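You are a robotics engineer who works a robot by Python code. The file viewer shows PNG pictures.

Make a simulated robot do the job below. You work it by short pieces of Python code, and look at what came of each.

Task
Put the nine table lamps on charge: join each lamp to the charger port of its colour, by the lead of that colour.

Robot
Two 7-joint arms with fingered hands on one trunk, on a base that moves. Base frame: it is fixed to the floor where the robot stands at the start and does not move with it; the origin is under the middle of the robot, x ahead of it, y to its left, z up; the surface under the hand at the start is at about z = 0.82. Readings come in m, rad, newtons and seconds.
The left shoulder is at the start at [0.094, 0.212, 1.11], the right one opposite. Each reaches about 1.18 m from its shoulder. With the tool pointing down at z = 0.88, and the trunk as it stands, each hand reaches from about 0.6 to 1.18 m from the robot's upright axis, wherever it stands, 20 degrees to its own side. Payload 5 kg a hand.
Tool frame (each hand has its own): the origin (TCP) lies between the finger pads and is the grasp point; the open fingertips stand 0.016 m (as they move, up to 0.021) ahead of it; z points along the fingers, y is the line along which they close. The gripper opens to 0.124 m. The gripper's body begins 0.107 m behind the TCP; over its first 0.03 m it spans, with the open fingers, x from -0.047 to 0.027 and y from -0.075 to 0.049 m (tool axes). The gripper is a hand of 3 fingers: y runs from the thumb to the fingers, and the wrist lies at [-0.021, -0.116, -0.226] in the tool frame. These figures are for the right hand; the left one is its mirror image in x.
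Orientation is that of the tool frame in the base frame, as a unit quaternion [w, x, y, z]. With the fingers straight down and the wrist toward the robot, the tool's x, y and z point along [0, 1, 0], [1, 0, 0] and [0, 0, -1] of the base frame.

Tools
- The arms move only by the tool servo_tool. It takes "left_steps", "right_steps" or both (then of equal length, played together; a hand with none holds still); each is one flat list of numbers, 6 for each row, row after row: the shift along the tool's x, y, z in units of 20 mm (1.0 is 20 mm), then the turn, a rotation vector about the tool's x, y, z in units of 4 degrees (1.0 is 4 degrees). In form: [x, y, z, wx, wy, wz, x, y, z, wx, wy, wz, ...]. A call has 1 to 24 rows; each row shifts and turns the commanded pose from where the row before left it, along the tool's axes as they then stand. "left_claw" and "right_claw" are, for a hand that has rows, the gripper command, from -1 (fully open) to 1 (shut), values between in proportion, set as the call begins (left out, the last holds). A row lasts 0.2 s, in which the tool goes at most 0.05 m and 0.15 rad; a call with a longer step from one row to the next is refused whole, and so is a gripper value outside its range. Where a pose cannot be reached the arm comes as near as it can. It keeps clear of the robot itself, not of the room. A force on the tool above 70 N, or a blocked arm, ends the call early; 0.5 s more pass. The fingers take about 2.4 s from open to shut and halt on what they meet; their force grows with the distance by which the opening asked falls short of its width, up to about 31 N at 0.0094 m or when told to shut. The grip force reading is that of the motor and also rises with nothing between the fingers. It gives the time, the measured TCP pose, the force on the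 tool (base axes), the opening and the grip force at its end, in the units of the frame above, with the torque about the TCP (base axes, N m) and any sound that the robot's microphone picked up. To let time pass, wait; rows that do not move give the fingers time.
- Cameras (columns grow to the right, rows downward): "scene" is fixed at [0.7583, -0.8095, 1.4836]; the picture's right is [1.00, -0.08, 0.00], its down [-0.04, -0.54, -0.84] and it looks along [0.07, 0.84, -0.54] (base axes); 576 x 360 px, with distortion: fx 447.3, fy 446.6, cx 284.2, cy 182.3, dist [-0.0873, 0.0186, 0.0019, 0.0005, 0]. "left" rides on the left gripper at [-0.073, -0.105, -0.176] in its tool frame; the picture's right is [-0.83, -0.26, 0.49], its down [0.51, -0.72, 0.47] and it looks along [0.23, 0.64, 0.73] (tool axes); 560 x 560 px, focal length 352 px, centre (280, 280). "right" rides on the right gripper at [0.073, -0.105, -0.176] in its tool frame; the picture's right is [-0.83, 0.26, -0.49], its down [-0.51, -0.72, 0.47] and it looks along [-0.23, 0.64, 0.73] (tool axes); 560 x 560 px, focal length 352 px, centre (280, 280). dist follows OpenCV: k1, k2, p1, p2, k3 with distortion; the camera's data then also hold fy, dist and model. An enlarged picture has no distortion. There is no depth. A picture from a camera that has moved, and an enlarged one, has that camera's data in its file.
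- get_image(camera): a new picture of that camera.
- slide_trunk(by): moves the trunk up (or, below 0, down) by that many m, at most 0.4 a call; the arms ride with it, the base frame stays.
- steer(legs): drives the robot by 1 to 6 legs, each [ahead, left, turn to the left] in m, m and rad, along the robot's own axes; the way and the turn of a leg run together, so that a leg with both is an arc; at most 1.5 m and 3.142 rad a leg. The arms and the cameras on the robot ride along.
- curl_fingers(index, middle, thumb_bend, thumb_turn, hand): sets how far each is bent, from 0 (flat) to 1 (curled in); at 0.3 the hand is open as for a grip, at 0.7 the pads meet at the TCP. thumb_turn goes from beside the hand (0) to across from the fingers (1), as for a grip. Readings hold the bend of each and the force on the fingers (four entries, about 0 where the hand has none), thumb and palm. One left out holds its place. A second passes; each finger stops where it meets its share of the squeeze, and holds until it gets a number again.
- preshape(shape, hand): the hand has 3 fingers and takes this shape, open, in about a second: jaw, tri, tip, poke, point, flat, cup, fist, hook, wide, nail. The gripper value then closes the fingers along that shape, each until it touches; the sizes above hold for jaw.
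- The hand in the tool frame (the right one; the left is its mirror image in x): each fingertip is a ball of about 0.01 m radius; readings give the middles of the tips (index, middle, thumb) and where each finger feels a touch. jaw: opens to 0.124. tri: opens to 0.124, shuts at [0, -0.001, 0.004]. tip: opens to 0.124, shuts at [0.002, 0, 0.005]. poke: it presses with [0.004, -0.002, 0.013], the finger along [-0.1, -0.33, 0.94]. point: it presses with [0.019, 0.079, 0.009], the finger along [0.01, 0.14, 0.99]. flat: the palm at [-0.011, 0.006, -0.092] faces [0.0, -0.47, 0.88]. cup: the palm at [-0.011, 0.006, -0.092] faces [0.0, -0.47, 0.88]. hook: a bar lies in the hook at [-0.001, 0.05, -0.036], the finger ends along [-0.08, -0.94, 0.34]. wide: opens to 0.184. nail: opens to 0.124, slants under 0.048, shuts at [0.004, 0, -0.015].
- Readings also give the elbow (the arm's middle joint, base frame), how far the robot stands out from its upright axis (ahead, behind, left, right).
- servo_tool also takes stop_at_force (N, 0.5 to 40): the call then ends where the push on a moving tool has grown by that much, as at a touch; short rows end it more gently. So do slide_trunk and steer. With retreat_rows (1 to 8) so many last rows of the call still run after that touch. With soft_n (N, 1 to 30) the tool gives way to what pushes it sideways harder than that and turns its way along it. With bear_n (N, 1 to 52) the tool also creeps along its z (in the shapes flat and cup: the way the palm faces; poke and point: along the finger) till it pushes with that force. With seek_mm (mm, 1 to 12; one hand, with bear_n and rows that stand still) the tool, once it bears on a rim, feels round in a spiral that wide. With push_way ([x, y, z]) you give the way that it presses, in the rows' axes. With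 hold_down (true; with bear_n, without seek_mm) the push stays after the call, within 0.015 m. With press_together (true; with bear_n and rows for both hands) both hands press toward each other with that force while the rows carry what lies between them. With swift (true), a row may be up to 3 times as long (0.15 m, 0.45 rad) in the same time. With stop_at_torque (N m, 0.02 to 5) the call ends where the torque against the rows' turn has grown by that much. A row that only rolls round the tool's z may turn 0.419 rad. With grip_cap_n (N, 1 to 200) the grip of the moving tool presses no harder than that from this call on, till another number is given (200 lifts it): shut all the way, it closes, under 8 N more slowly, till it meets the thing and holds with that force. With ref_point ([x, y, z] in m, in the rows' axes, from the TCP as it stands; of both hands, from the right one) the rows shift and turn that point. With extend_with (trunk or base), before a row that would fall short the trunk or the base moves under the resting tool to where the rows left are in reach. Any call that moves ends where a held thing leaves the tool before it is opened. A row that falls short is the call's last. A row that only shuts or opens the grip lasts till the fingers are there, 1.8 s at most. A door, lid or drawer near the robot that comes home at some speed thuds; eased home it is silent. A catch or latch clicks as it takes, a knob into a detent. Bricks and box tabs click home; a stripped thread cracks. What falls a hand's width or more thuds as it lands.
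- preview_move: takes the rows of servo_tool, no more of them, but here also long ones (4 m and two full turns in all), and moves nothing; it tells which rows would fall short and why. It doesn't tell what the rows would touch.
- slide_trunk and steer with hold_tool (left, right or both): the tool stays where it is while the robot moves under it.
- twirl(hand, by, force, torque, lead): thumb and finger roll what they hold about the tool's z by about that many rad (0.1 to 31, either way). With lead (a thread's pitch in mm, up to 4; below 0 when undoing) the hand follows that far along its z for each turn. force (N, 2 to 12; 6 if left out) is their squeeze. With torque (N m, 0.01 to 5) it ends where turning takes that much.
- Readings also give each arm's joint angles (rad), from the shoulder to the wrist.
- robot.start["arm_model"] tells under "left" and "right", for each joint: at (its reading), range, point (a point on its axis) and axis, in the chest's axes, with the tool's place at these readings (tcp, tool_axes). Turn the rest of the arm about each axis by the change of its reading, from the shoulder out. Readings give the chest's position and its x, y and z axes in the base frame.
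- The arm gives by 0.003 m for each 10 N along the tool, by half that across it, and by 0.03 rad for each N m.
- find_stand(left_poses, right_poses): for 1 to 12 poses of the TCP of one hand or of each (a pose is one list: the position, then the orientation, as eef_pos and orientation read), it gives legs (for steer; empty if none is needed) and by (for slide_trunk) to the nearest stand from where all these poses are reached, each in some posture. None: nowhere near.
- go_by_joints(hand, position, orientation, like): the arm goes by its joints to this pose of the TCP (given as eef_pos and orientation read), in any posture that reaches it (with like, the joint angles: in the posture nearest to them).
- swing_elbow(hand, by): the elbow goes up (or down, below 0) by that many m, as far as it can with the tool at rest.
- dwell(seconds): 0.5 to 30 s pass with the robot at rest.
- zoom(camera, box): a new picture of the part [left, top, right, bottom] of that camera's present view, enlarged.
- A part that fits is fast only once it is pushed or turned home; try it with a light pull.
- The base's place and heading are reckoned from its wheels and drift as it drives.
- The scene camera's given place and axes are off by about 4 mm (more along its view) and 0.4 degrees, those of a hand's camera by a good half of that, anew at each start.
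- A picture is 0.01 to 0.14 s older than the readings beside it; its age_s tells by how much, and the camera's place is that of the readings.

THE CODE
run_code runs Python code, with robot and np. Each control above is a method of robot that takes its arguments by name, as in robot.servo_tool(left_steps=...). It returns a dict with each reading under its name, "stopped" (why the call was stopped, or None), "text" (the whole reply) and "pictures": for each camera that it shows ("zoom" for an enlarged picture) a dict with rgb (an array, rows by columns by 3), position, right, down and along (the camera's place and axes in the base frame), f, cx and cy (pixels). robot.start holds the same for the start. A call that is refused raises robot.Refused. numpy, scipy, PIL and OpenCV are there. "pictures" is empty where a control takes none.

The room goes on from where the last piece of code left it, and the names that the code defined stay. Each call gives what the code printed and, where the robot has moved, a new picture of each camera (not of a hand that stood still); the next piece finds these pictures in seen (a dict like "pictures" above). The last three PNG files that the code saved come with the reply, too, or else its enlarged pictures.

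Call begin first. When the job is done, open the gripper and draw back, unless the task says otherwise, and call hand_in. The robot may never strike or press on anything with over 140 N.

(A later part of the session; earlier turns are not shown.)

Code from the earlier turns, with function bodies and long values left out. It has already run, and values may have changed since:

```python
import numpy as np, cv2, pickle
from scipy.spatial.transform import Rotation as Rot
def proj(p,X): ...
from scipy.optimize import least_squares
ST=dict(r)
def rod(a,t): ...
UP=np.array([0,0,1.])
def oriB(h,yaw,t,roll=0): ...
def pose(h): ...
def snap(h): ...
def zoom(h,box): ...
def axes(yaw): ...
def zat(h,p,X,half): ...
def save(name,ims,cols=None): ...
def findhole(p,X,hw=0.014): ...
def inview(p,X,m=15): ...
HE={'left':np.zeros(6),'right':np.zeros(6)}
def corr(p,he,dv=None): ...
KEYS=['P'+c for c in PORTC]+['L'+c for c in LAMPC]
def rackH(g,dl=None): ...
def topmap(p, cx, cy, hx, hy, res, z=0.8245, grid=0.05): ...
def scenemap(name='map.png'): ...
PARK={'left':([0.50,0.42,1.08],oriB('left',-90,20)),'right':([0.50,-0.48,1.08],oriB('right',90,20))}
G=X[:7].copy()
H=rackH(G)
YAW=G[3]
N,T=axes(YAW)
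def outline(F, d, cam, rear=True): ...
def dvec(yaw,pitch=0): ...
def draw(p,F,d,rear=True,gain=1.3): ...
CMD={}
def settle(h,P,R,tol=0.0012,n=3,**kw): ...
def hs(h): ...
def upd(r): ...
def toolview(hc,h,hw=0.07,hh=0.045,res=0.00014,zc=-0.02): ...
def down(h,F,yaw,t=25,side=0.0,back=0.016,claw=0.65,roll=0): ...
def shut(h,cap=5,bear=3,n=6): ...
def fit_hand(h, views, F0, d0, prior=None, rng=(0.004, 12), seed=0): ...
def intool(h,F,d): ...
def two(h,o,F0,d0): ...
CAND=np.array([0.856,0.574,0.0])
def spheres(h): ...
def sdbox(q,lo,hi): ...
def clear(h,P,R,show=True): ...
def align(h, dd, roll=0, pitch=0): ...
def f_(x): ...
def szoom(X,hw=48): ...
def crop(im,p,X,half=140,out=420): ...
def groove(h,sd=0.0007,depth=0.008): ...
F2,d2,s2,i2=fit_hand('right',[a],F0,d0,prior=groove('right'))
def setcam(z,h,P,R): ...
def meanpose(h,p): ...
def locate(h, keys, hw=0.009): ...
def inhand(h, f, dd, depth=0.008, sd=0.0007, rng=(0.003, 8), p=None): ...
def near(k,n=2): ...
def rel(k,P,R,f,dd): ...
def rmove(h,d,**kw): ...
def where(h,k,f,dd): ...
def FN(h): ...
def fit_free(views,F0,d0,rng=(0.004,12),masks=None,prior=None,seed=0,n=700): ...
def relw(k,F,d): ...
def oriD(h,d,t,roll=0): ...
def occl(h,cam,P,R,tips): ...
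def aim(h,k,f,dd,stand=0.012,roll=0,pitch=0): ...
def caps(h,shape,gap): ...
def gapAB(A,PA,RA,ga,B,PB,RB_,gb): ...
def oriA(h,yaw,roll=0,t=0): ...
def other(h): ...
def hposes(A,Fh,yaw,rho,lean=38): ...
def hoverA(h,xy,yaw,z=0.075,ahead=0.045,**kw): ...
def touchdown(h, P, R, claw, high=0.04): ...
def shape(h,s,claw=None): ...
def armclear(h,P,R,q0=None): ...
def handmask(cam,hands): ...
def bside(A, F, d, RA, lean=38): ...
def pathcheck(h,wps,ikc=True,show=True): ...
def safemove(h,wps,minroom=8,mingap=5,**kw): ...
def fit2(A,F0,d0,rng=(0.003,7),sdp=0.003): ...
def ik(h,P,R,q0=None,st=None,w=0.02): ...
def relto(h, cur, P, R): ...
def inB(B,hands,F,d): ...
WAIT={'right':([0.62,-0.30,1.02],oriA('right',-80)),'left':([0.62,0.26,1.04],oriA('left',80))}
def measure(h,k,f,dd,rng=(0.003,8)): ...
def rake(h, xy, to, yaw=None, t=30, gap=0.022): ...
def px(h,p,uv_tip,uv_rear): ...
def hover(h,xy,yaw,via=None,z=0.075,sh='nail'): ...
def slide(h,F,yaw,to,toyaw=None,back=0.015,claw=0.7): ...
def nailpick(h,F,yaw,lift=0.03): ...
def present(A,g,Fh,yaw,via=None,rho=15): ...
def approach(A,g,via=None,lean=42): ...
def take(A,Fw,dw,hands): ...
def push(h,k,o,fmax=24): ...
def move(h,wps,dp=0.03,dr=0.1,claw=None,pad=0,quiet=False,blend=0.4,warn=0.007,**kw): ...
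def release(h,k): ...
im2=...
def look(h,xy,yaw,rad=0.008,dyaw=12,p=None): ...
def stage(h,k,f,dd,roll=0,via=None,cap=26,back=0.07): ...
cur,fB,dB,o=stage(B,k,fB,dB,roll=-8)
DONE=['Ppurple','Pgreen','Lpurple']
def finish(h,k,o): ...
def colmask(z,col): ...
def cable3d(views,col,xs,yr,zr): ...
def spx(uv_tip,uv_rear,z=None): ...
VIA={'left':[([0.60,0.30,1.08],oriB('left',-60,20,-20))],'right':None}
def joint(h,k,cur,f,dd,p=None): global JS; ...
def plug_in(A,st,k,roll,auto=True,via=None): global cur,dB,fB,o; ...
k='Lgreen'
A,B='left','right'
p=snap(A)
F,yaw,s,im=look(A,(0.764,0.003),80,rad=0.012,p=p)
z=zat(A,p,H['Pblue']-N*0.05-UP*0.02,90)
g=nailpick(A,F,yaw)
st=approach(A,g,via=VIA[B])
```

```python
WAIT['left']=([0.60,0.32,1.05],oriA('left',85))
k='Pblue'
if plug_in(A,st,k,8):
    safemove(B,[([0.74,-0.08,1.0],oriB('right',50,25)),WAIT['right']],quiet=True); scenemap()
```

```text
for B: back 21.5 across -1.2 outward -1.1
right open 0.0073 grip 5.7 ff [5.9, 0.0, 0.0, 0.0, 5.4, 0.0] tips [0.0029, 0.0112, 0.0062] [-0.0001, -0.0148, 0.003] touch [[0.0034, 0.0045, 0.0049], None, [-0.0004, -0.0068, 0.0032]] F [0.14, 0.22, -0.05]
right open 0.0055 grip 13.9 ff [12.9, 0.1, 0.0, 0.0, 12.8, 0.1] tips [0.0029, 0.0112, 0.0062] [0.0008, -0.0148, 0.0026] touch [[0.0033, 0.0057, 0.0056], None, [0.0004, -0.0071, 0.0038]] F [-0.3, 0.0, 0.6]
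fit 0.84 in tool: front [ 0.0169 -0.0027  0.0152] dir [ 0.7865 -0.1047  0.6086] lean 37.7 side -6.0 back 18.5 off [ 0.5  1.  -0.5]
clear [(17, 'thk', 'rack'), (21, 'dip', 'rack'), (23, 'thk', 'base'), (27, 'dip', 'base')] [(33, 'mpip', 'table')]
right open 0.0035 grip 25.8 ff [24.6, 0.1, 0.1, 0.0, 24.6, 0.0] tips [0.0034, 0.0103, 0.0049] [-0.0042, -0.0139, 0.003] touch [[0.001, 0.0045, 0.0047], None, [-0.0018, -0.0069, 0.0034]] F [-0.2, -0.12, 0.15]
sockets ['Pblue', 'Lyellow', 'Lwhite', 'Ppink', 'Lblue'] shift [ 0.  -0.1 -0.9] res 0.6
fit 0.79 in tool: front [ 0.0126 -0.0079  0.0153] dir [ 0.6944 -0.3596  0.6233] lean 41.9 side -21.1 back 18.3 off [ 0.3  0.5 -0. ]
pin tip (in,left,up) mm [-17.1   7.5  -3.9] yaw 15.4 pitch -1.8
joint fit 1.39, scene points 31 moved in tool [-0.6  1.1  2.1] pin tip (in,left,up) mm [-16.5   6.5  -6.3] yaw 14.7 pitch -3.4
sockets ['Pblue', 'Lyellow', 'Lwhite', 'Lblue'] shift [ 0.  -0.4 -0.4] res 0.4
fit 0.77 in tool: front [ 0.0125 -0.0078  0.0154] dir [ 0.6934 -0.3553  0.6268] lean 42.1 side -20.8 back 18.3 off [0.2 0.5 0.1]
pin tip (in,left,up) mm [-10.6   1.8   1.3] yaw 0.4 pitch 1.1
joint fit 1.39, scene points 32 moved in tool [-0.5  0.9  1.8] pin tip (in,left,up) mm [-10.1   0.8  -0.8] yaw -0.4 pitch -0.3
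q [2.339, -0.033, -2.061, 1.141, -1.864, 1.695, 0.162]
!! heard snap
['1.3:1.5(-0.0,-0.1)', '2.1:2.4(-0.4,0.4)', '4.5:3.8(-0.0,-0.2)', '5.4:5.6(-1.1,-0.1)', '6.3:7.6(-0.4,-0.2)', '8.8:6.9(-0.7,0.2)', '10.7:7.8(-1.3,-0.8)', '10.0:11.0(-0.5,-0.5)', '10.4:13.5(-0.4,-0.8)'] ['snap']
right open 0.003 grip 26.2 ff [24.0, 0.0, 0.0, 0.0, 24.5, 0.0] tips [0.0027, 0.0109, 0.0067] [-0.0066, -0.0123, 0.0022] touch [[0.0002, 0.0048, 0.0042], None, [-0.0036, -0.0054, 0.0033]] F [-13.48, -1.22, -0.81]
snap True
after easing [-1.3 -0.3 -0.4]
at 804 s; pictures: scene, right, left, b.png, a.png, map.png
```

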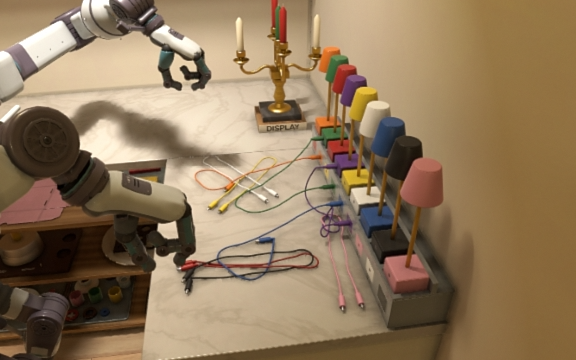

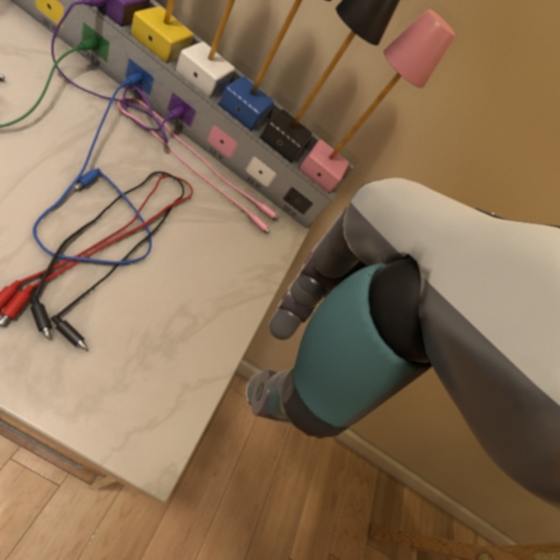

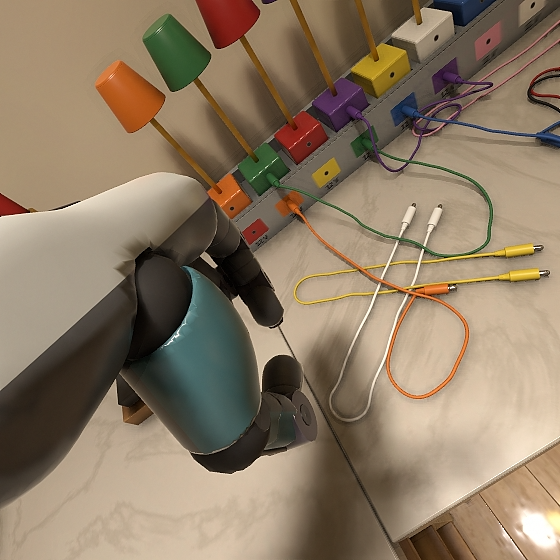

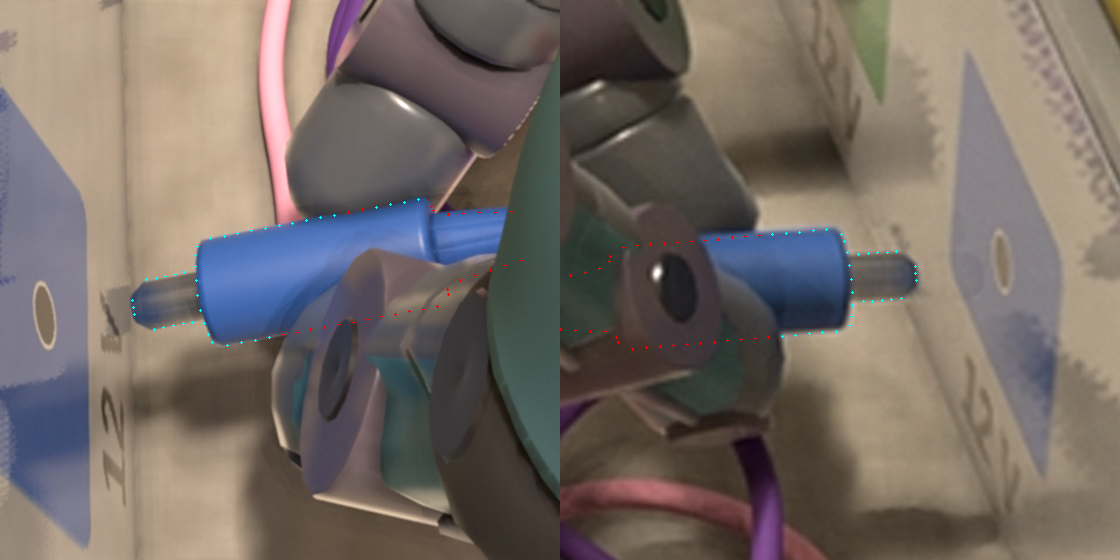

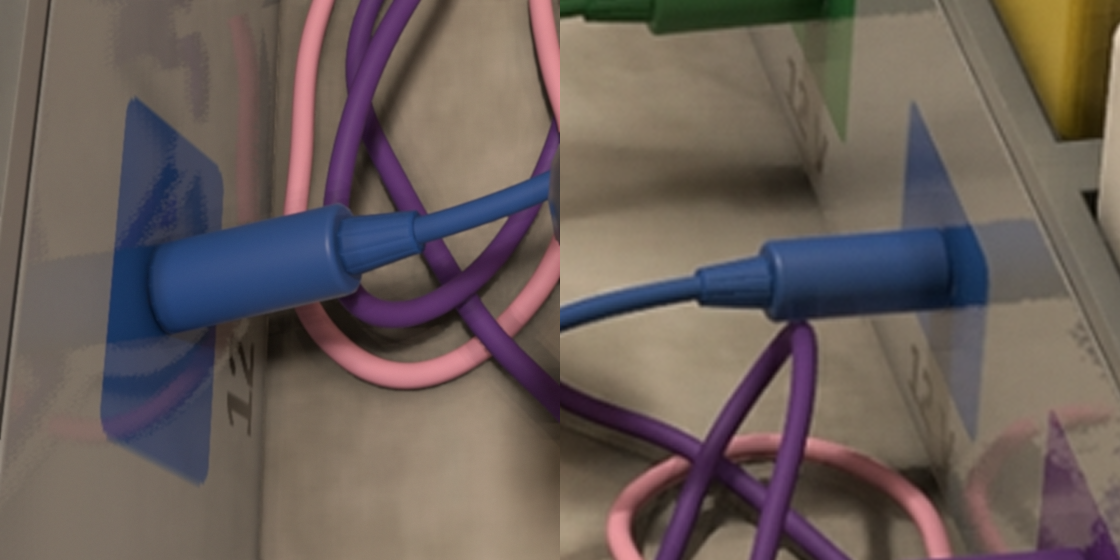

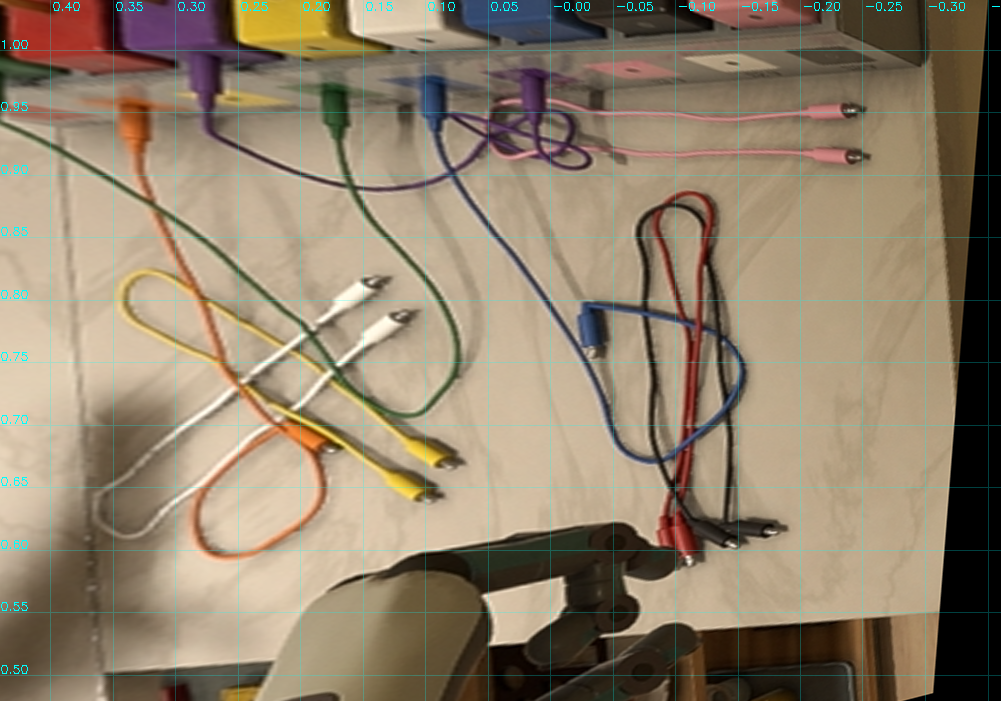

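```python
WT=[np.eye(3),np.zeros(3)]
def C(p,h=None):
    h=h or p['cam']; q=corr(p,HE[h])
    if h=='scene':
        Q,t=WT; q.update(position=Q@q['position']+t,right=Q@q['right'],down=Q@q['down'],along=Q@q['along'])
    return q
def scenemap(name='map.png'):
    z=C(zoom('scene',[130,120,450,350])); save(name,topmap(z,0.76,0.04,0.28,0.40,0.0008))
r=upd(robot.steer(legs=[[0.0,-0.18,0.0]])); print(r['stopped'],r['robot x, y, heading'],r['left_eef_pos'],r['right_eef_pos'],r['chest position'])
CMD.clear()
WAIT['left']=([0.60,0.17,1.05],oriA('left',85)); PARK['left']=([0.56,0.27,1.06],oriA('left',90)); WAIT['right']=([0.62,-0.47,1.02],oriA('right',-80))
VIA['left']=[([0.60,0.16,1.08],oriB('left',-60,20,-20))]
def regview(h,keys,hw=0.016):
    p=snap(h); cur=meanpose(h,p); pc=setcam(p,h,*cur); out=[]; ims=[]
    for k in keys:
        if not inview(pc,H[k],10): continue
        if handmask(pc['position'],{h:cur})(H[k][None])[0]==0: continue
        z=zat(h,pc,H[k],47); Y,uv,s,im=findhole(setcam(z,h,*cur),H[k],hw); ims.append(cv2.resize(im,(120,120)))
        if s>42: out.append((h,k,{a:b for a,b in z.items() if a!='rgb'},cur,uv))
    return out,ims
free=[k for k in KEYS if k not in DONE]; RO=[]; ims=[]
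a,b=regview('left',free); RO+=a; ims+=b
safemove('left',[([0.76,-0.02,0.99],oriB('left',-55,35))],quiet=True,pad=2); a,b=regview('left',free); RO+=a; ims+=b
safemove('left',[([0.82,-0.12,0.97],oriB('left',-20,35))],quiet=True,pad=2); a,b=regview('left',free); RO+=a; ims+=b
safemove('left',[WAIT['left']],quiet=True)
shape('right','tip')
safemove('right',[([0.78,-0.27,0.96],oriB('right',45,30))],quiet=True,pad=2,claw=0.7); a,b=regview('right',free); RO+=a; ims+=b
safemove('right',[([0.80,-0.14,0.97],oriB('right',20,35))],quiet=True,pad=2); a,b=regview('right',free); RO+=a; ims+=b
save('a.png',ims,12); print(len(RO))
```

```text
None [-0.0045, -0.1803, 0.003] [0.6003, 0.1424, 1.0491] [0.6199, -0.4766, 1.0224] [0.0769, -0.1771, 1.126]
34
at 820 s; pictures: scene, right, left, a.png
```

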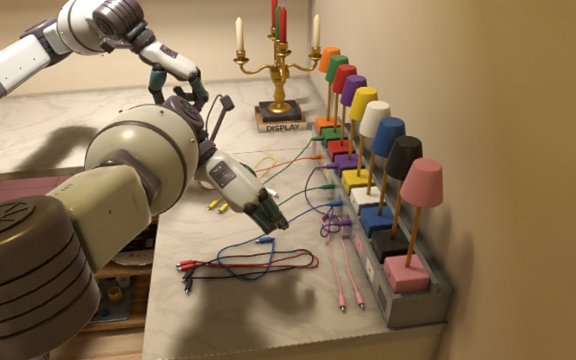

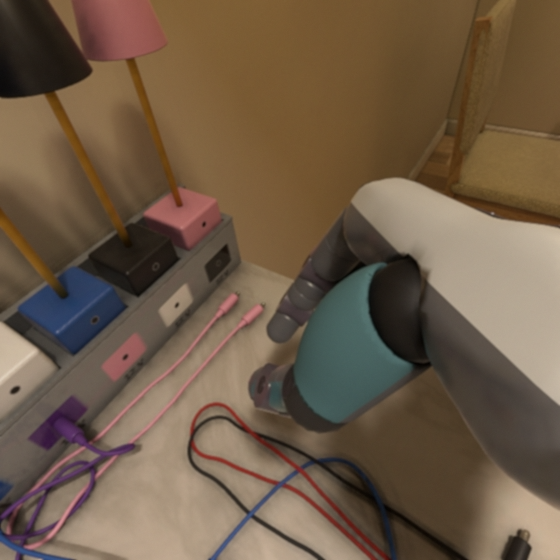

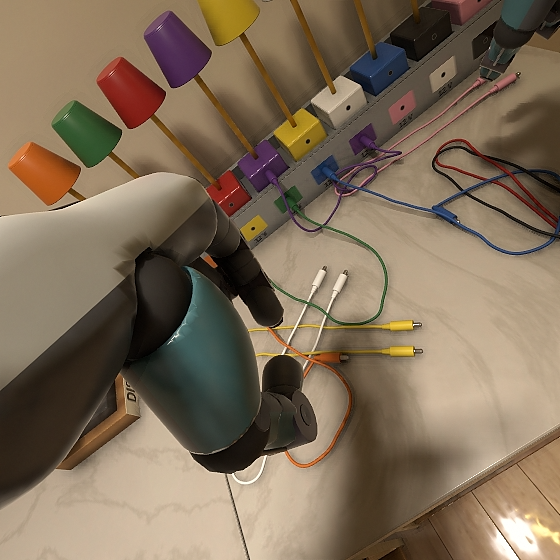

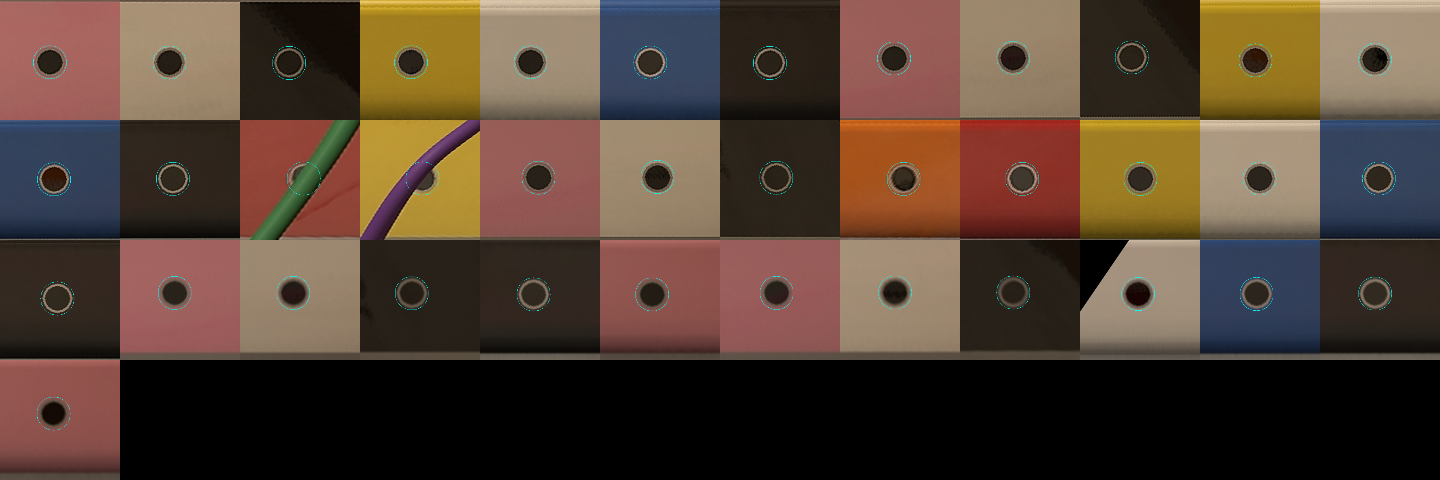

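```python
def reregister(RO):
    global G,H,YAW,N,T,CAND
    vid={}
    for o in RO: vid.setdefault(tuple(o[3][0]),len(vid))
    c=G[:3].copy()
    def tf(x): Q=rod(UP,x[2]); return Q,c-Q@c+np.r_[x[:2],0]
    def f(x):
        Q,t=tf(x); dv=x[3:].reshape(-1,6); e=[]
        for h,k,z,cur,uv in RO:
            d=dv[vid[tuple(cur[0])]]; cam=setcam(z,h,cur[0]+d[:3],Rot.from_rotvec(d[3:]).as_matrix()@cur[1]); X_=Q@H[k]+t
            e.append((proj(cam,X_)-uv)/z['f']*np.linalg.norm(X_-cam['position'])/0.00012)
        return np.r_[np.concatenate(e),(dv/np.r_[[0.0005]*3,[0.002]*3]).ravel()]
    s=least_squares(f,np.zeros(3+6*len(vid)),x_scale=1e-3,loss='soft_l1'); print('shift mm, mrad',s.x[:3]*1000,'res',np.median(np.abs(f(s.x)[:2*len(RO)]))*0.12)
    Q,t=tf(s.x); G[:3]=Q@G[:3]+t; G[3]+=np.degrees(s.x[2]); H=rackH(G); YAW=G[3]; N,T=axes(YAW); CAND=Q@CAND+t; WT[0],WT[1]=Q@WT[0],Q@WT[1]+t
reregister(RO)
h='right'
hover(h,(0.916,-0.225),-90,via=[([0.84,-0.26,0.97],oriA(h,-90))],sh='tip')
p=snap(h); F,yaw,s,im=look(h,(0.916,-0.228),-90,rad=0.012,p=p); F2,yaw2,s2,im2=look(h,(0.952,-0.224),-88,rad=0.012,p=p); save('a.png',[im,im2])
print('to face',(G[:3]-F)@N,(G[:3]-F2)@N)
```

```text
shift mm, mrad [0.8688 1.328  0.9751] res 0.017412676385437365
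path right room (5, 'pip', 'base') other hand (187, 'B2', 'K0') forearm-cand 0.485 ik miss 0.000 [ 2.2   0.58 -1.6   1.53 -2.1   1.2  -2.09]
Traceback (most recent call last):
  File "code92", line 18, in <module>
    hover(h,(0.916,-0.225),-90,via=[([0.84,-0.26,0.97],oriA(h,-90))],sh='tip')
    ~~~~~^^^^^^^^^^^^^^^^^^^^^^^^^^^^^^^^^^^^^^^^^^^^^^^^^^^^^^^^^^^^^^^^^^^^^
  File "code60", line 8, in hover
    safemove(h,wps,pad=2,quiet=True,dp=0.035)
    ~~~~~~~~^^^^^^^^^^^^^^^^^^^^^^^^^^^^^^^^^
  File "code51", line 23, in safemove
    pathcheck(h,wps); raise RuntimeError('path not clear')
                      ^^^^^^^^^^^^^^^^^^^^^^^^^^^^^^^^^^^^
RuntimeError: path not clear
at 820 s; pictures: none, as the robot has not moved
```

```python
p=snap(h); F,yaw,s,im=look(h,(0.916,-0.228),-90,rad=0.012,p=p); F2,yaw2,s2,im2=look(h,(0.952,-0.224),-88,rad=0.012,p=p); save('a.png',[im,im2])
print('to face',(G[:3]-F)@N,(G[:3]-F2)@N)
if s>0.55:
    c=(F-dvec(yaw)*0.016)[:2]; to=c+np.array([-0.10,0.0])
    rake(h,c,to,gap=0.0185)
    hover(h,to,-100); F,yaw,s,im=look(h,to,-100,rad=0.016,dyaw=30); save('b.png',im)
```

```text
plug front [ 0.9166 -0.2428  0.8259] yaw -95.6 score 0.59
plug front [ 0.9536 -0.24    0.8259] yaw -87.6 score 0.61
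to face 0.06945724582590873 0.03227521471364476
right at [ 0.827  -0.2281  0.8376] err [-1.6 -1.  -1.4] rot [ 0.1 -0.  -0. ] F [0.8, 0.6, -0.2] stop  q [ 2.3   0.35 -1.92  1.71 -2.11  1.79 -0.09] elb [ 0.55 -0.52  1.16]
q [2.539, 0.602, -2.049, 1.847, -2.028, 1.157, -1.574]
plug front [ 0.8165 -0.2124  0.8259] yaw -134.8 score 0.54
at 838 s; pictures: scene, right, a.png, b.png
```

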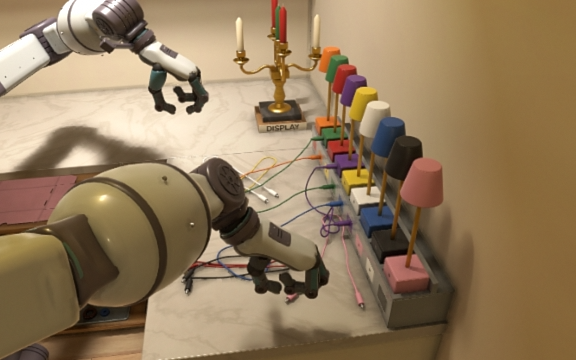

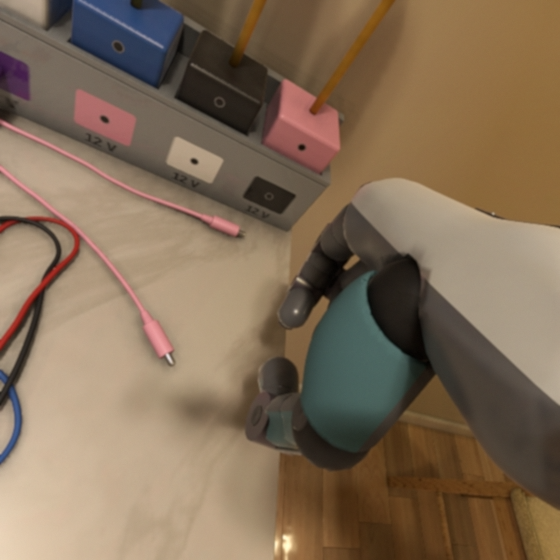

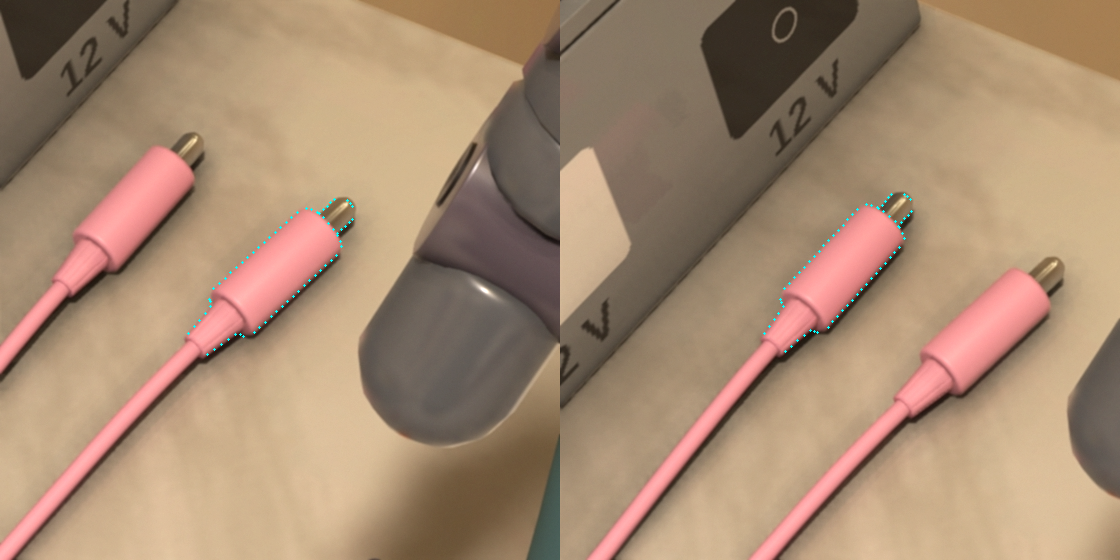

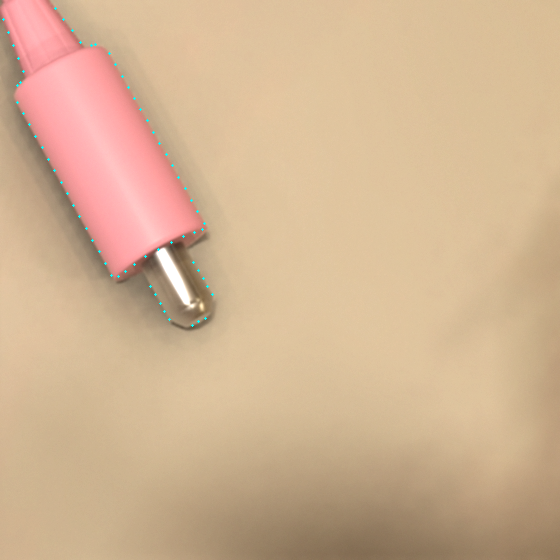

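```python
def mid(F,yaw): return (F-dvec(yaw)*0.013)[:2]
def relook(h,F,yaw,minscore=0.45):
    xy=mid(F,yaw); hover(h,xy,yaw); F,yaw,s,im=look(h,xy,yaw,rad=0.005,dyaw=6); save('c.png',im)
    if s<minscore: raise RuntimeError('poor fit')
    return F,yaw
A,B='right','left'
F,yaw=relook(A,F,yaw)
g=nailpick(A,F,yaw)
present(A,g,[0.77,-0.14,0.925],-55)
st=approach(A,g,via=VIA[B]); inB(B,st[2],st[0],st[1])
```

```text
q [2.536, 0.408, -2.021, 1.754, -1.868, 1.536, -1.026]
plug front [ 0.8162 -0.2129  0.8259] yaw -134.5 score 0.67
down: off plan [1.  1.7 0.6] touch [[0.0101, 0.0151, -0.0036], None, None]
None [ 0.8167 -0.2117  0.8143]
right open 0.0076 grip 5.0 ff [3.9, 0.0, 0.1, 0.1, 3.7, 0.0] tips [0.0062, 0.0107, -0.0147] [0.0031, -0.0168, -0.0171] touch [[0.0054, 0.0057, -0.0129], None, [0.003, -0.0069, -0.0138]] F [0.1, -0.43, 3.37]
right open 0.0042 grip 11.7 ff [9.5, 0.0, 0.1, 0.1, 9.4, 0.0] tips [0.0063, 0.01, -0.0146] [0.0028, -0.0147, -0.0171] touch [[0.0045, 0.0042, -0.011], None, [0.0036, -0.0073, -0.0133]] F [-0.4, -0.7, -0.1]
right open 0.0037 grip 11.8 ff [9.6, 0.1, 0.0, 0.0, 9.1, 0.1] tips [0.0063, 0.01, -0.0146] [0.0026, -0.0153, -0.0156] touch [[0.0045, 0.0046, -0.0105], None, [0.0026, -0.007, -0.0124]] F [0.3, 0.0, 0.3]
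two-view fit 1.35 shift in A axes [ 0.2 -0.5 -1. ] dir [-0.993  0.032 -0.115]
two-view fit 1.53 shift in A axes [ 0.3  0.5 -0.2] dir [-0.992  0.04  -0.123]
for B: back 17.6 across -1.0 outward 0.6
at 867 s; pictures: scene, right, left, c.png, a.png
```

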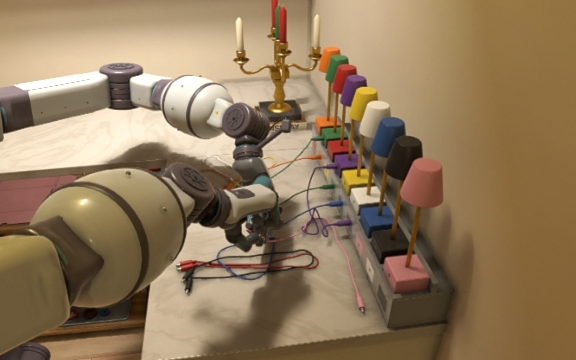

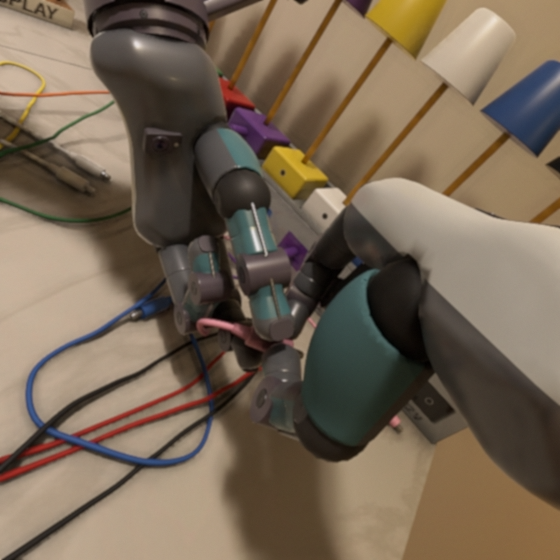

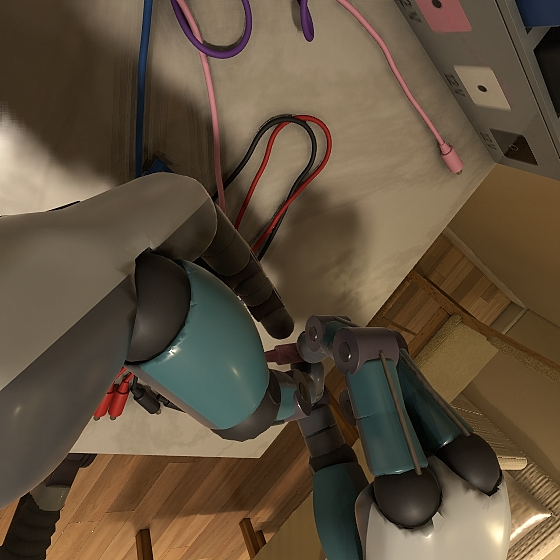

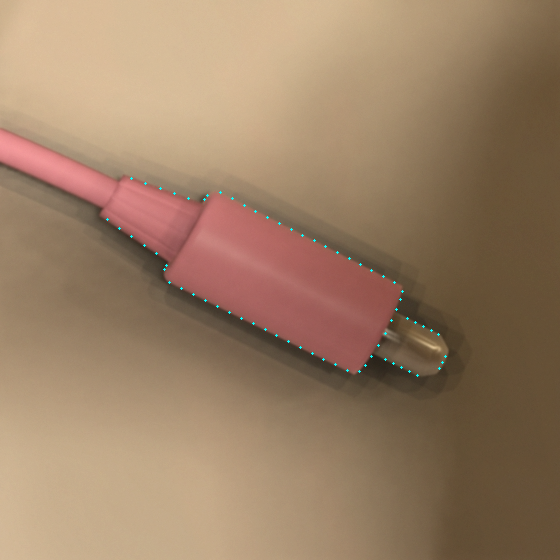

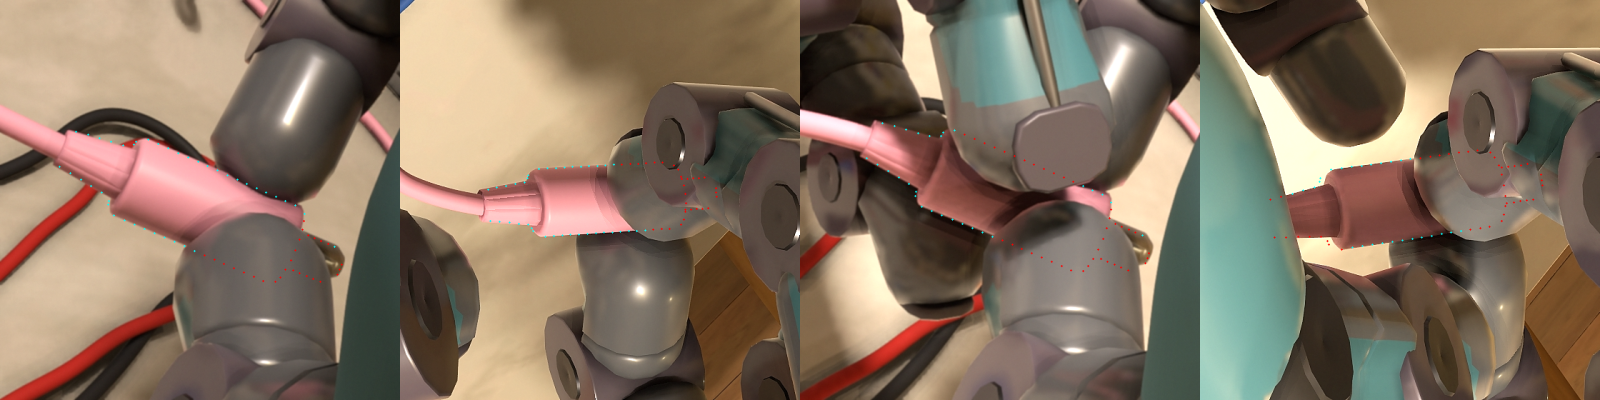

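```python
k='Ppink'
def leave(h):
    P=pose(h)[0]
    if h=='left': safemove(h,[([0.74,P[1]+0.03,1.02],oriB('left',-40,25)),PARK['left']],quiet=True)
    else: safemove(h,[([0.74,P[1]-0.08,1.0],oriB('right',50,25)),WAIT['right']],quiet=True)
    scenemap()
if plug_in(A,st,k,-8): leave(B)
```

```text
for B: back 17.6 across -1.0 outward 0.6
left open 0.0078 grip 5.7 ff [6.4, 0.0, 0.0, 0.0, 5.7, 0.1] tips [-0.0031, 0.0155, 0.005] [0.0, -0.0131, 0.0029] touch [[-0.0037, 0.0077, 0.0044], None, [0.0001, -0.0038, 0.0025]] F [0.29, 0.4, -0.03]
left open 0.0058 grip 13.8 ff [13.3, 0.1, 0.1, 0.0, 13.3, 0.1] tips [-0.0032, 0.0142, 0.0058] [0.0009, -0.0122, 0.0034] touch [[-0.0018, 0.0078, 0.0049], None, [-0.0009, -0.0043, 0.0035]] F [1.1, 0.1, 0.6]
fit 0.62 in tool: front [-0.0169 -0.0031  0.0166] dir [-0.7907 -0.1821  0.5845] lean 36.5 side -10.5 back 20.2 off [ 0.2 -0.4  0.2]
clear [(13, 'thk', 'rack'), (19, 'thk', 'base'), (24, 'dip', 'rack'), (28, 'cam', 'shade')] [(36, 'mpip', 'table')]
left open 0.005 grip 25.6 ff [23.9, 0.0, 0.1, 0.1, 24.0, 0.0] tips [-0.0032, 0.0142, 0.0058] [0.0019, -0.011, 0.0026] touch [[-0.0021, 0.0078, 0.0053], None, [0.0004, -0.0041, 0.0043]] F [0.15, 0.03, -0.03]
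sockets ['Lyellow', 'Lwhite', 'Ppink', 'Lblue', 'Pwhite', 'Lblack'] shift [ 0.   0.9 -0.1] res 0.7
fit 0.56 in tool: front [-0.0162 -0.0038  0.0171] dir [-0.7776 -0.202   0.5955] lean 37.4 side -11.7 back 20.9 off [ 0.6 -1.2  0.4]
pin tip (in,left,up) mm [-13.6  -1.6  -1.5] yaw -1.5 pitch -0.8
joint fit 0.99, scene points 30 moved in tool [0.5 0.9 1.8] pin tip (in,left,up) mm [-13.1  -0.9  -3.4] yaw -1.7 pitch -1.2
sockets ['Lyellow', 'Lwhite', 'Ppink', 'Lblue', 'Pwhite', 'Lblack'] shift [ 0.3  1.3 -0.3] res 0.6
fit 0.60 in tool: front [-0.0162 -0.0038  0.0171] dir [-0.7781 -0.2035  0.5943] lean 37.4 side -11.7 back 20.9 off [ 0.7 -1.1  0.5]
pin tip (in,left,up) mm [-11.1  -0.3   2.4] yaw -0.0 pitch 0.4
joint fit 1.00, scene points 31 moved in tool [0.4 0.7 1.4] pin tip (in,left,up) mm [-10.7   0.3   0.9] yaw -0.1 pitch -0.1
q [2.405, 0.201, -2.066, 1.328, -1.874, 1.635, 0.065]
waiting for a look
at 887 s; pictures: scene, right, left, a.png, b.png
```

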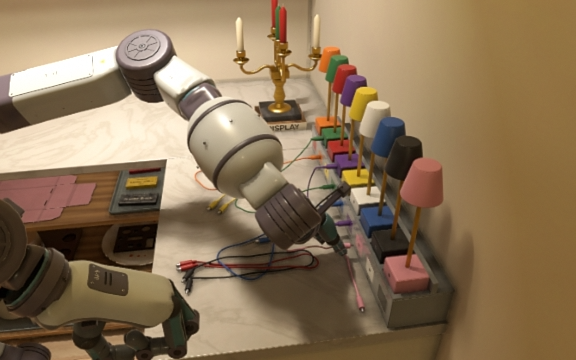

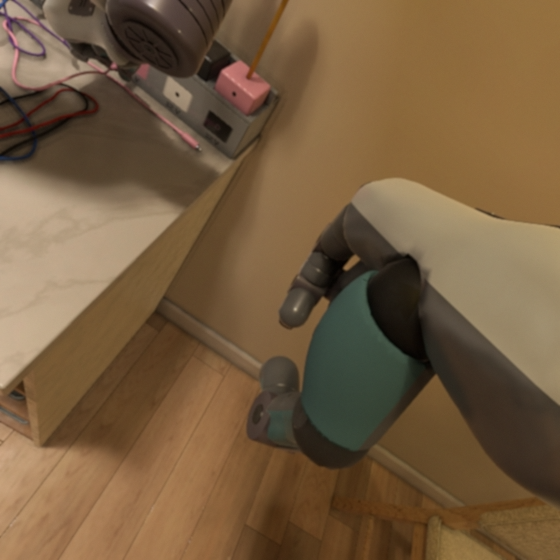

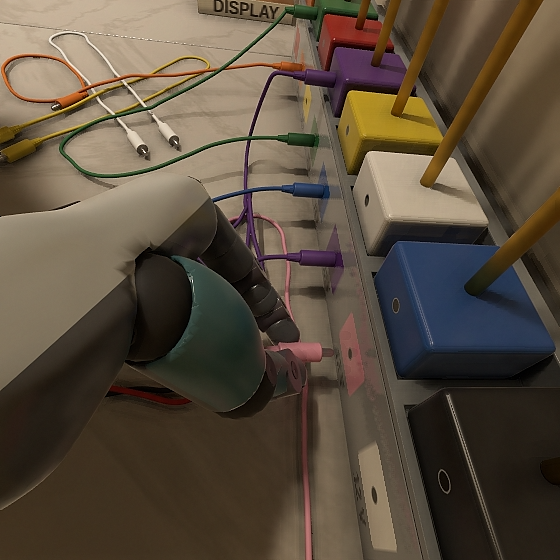

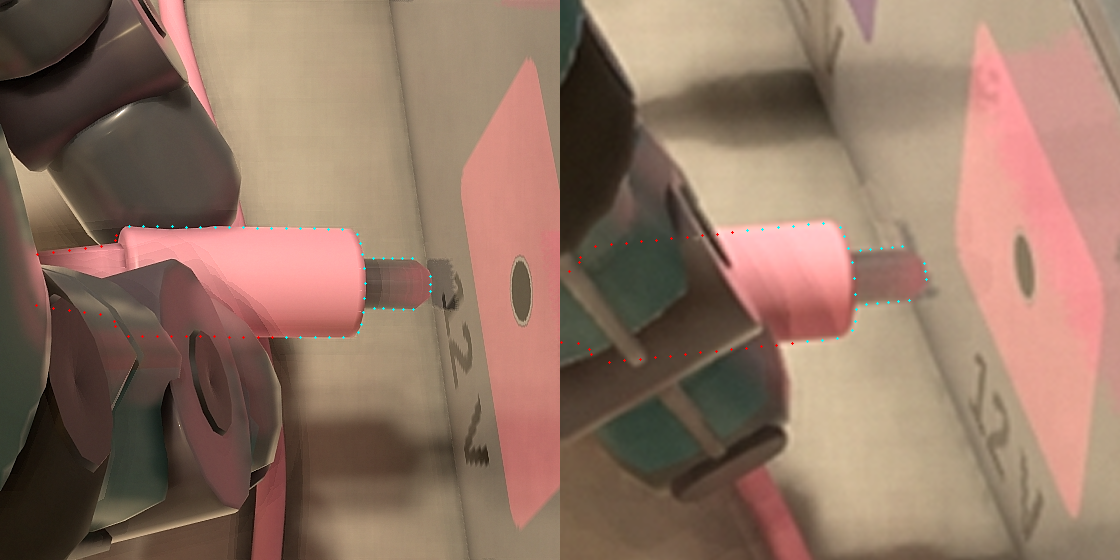

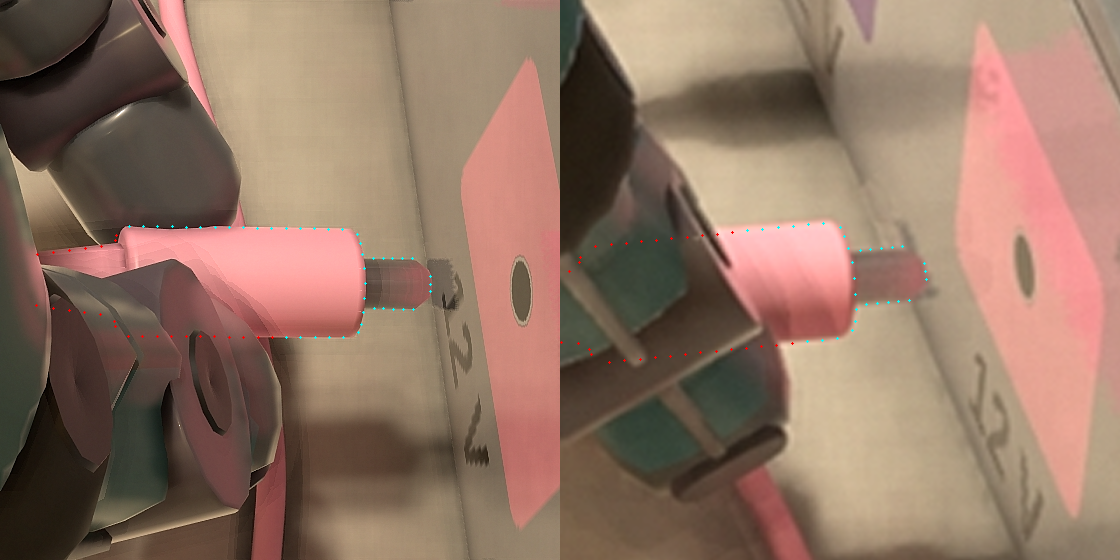

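```python
finish(B,k,o); leave(B)
h='right'; shape(h,'tip')
safemove(h,[([0.82,-0.22,0.95],oriB(h,20,30))],quiet=True,pad=2,claw=0.7)
F,yaw,s,im=look(h,(0.953,-0.226),-88,rad=0.012); save('b.png',im); print('to face',(G[:3]-F)@N)
```

```text
!! heard snap
['2.4:1.3(-0.2,0.1)', '3.9:2.9(-0.4,-0.5)', '5.3:4.6(-0.4,0.2)', '6.4:7.9(0.7,-0.3)', '7.6:6.9(-0.3,-0.2)', '10.8:7.0(-0.4,0.3)', '11.1:11.1(1.0,-1.4)', '11.2:14.2(0.3,-1.5)'] ['snap']
left open 0.005 grip 26.5 ff [27.1, 0.1, 0.0, 0.0, 26.6, 0.0] tips [-0.0032, 0.0142, 0.0058] [0.0015, -0.011, 0.0031] touch [[-0.0022, 0.0082, 0.0053], None, [0.0014, -0.0033, 0.0034]] F [-14.15, -0.54, -1.49]
snap True
after easing [-1.6 -1.6 -0.3]
plug front [ 0.9537 -0.25    0.8259] yaw -90.7 score 0.65
to face 0.03285190301154525
at 916 s; pictures: scene, right, left, a.png, map.png, b.png
```

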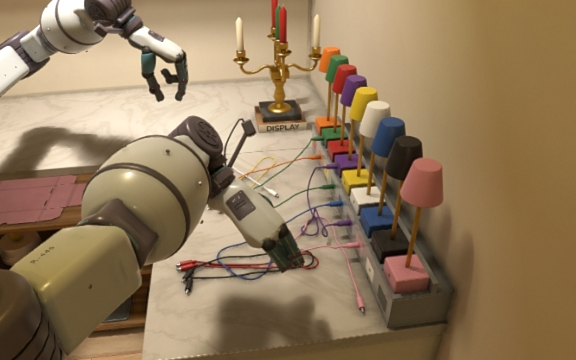

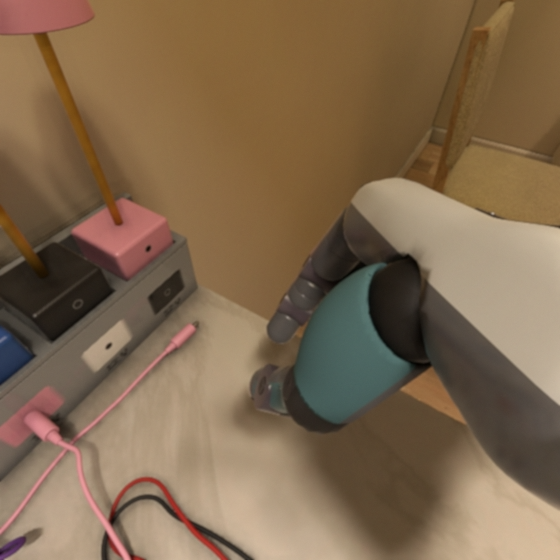

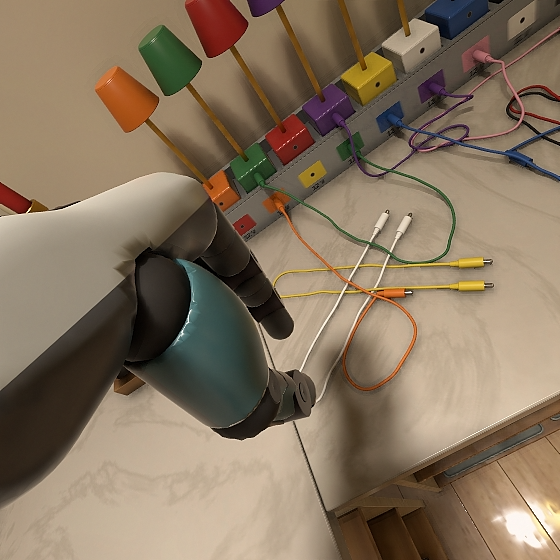

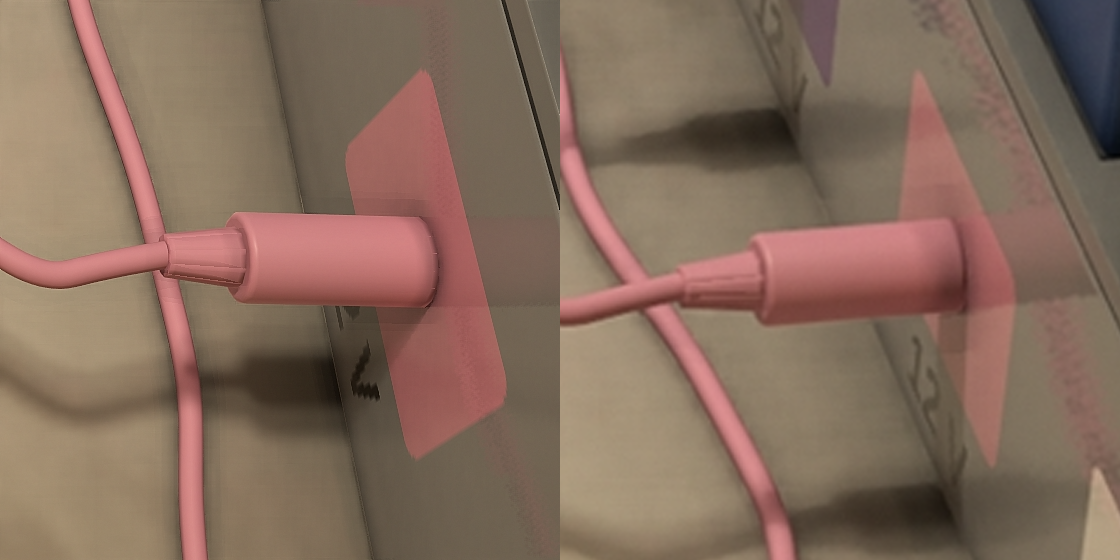

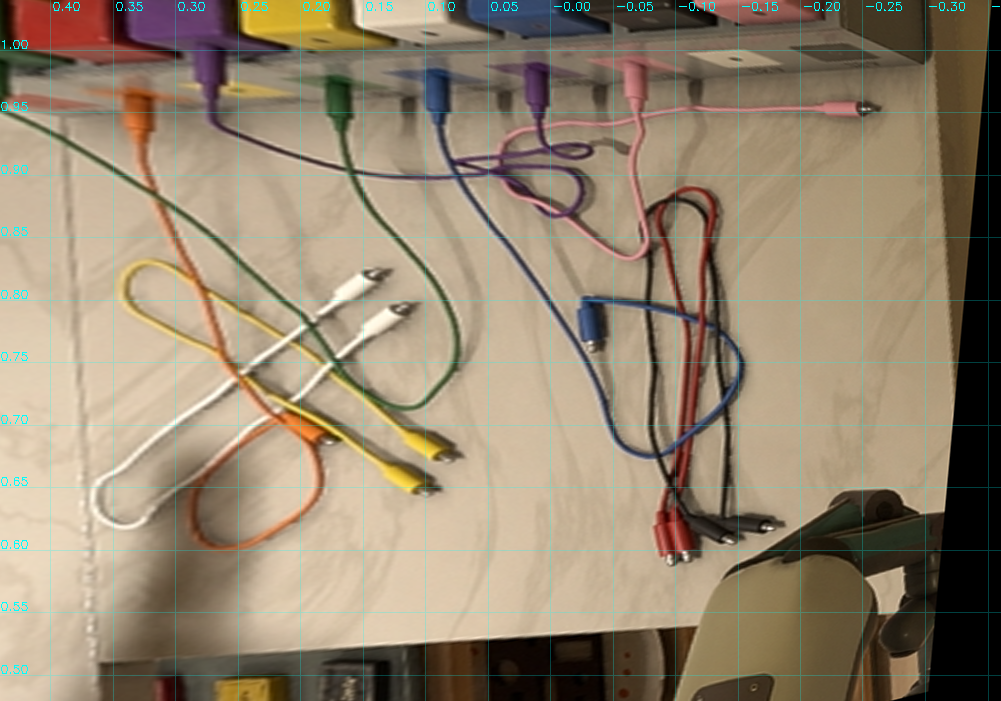

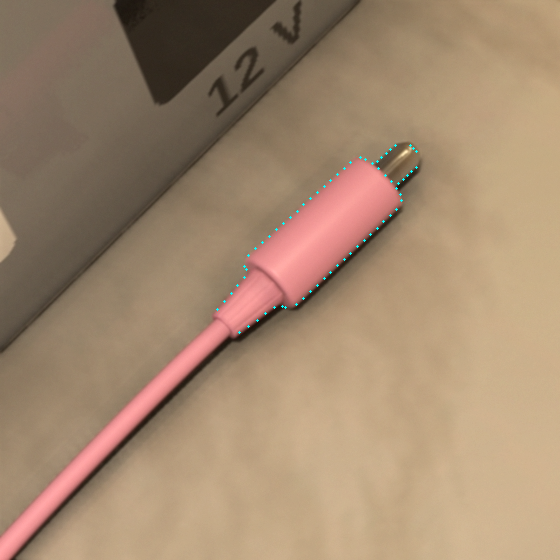

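```python
c=(F-dvec(yaw)*0.016)[:2]; to=c+np.array([-0.095,-0.012])
rake(h,c,to,gap=0.018,t=35)
hover(h,(0.62,-0.16),-95,sh='tip',z=0.085)
p=snap(h); z=C(zat(h,p,np.array([0.62,-0.13,0.825]),130)); save('a.png',[z['rgb'],topmap(z,0.63,-0.13,0.07,0.07,0.00025,z=0.826,grid=0.02)])
```

```text
right at [ 0.8693 -0.244   0.839 ] err [0.3 0.5 0. ] rot [ 0.3 -0.   0.2] F [0.7, 0.3, 3.5] stop  q [ 2.23  0.38 -1.86  1.65 -2.26  1.78 -0.14] elb [ 0.55 -0.53  1.13]
q [2.58, 0.609, -1.927, 2.3, -2.053, 1.407, -1.295]
at 932 s; pictures: scene, right, a.png
```

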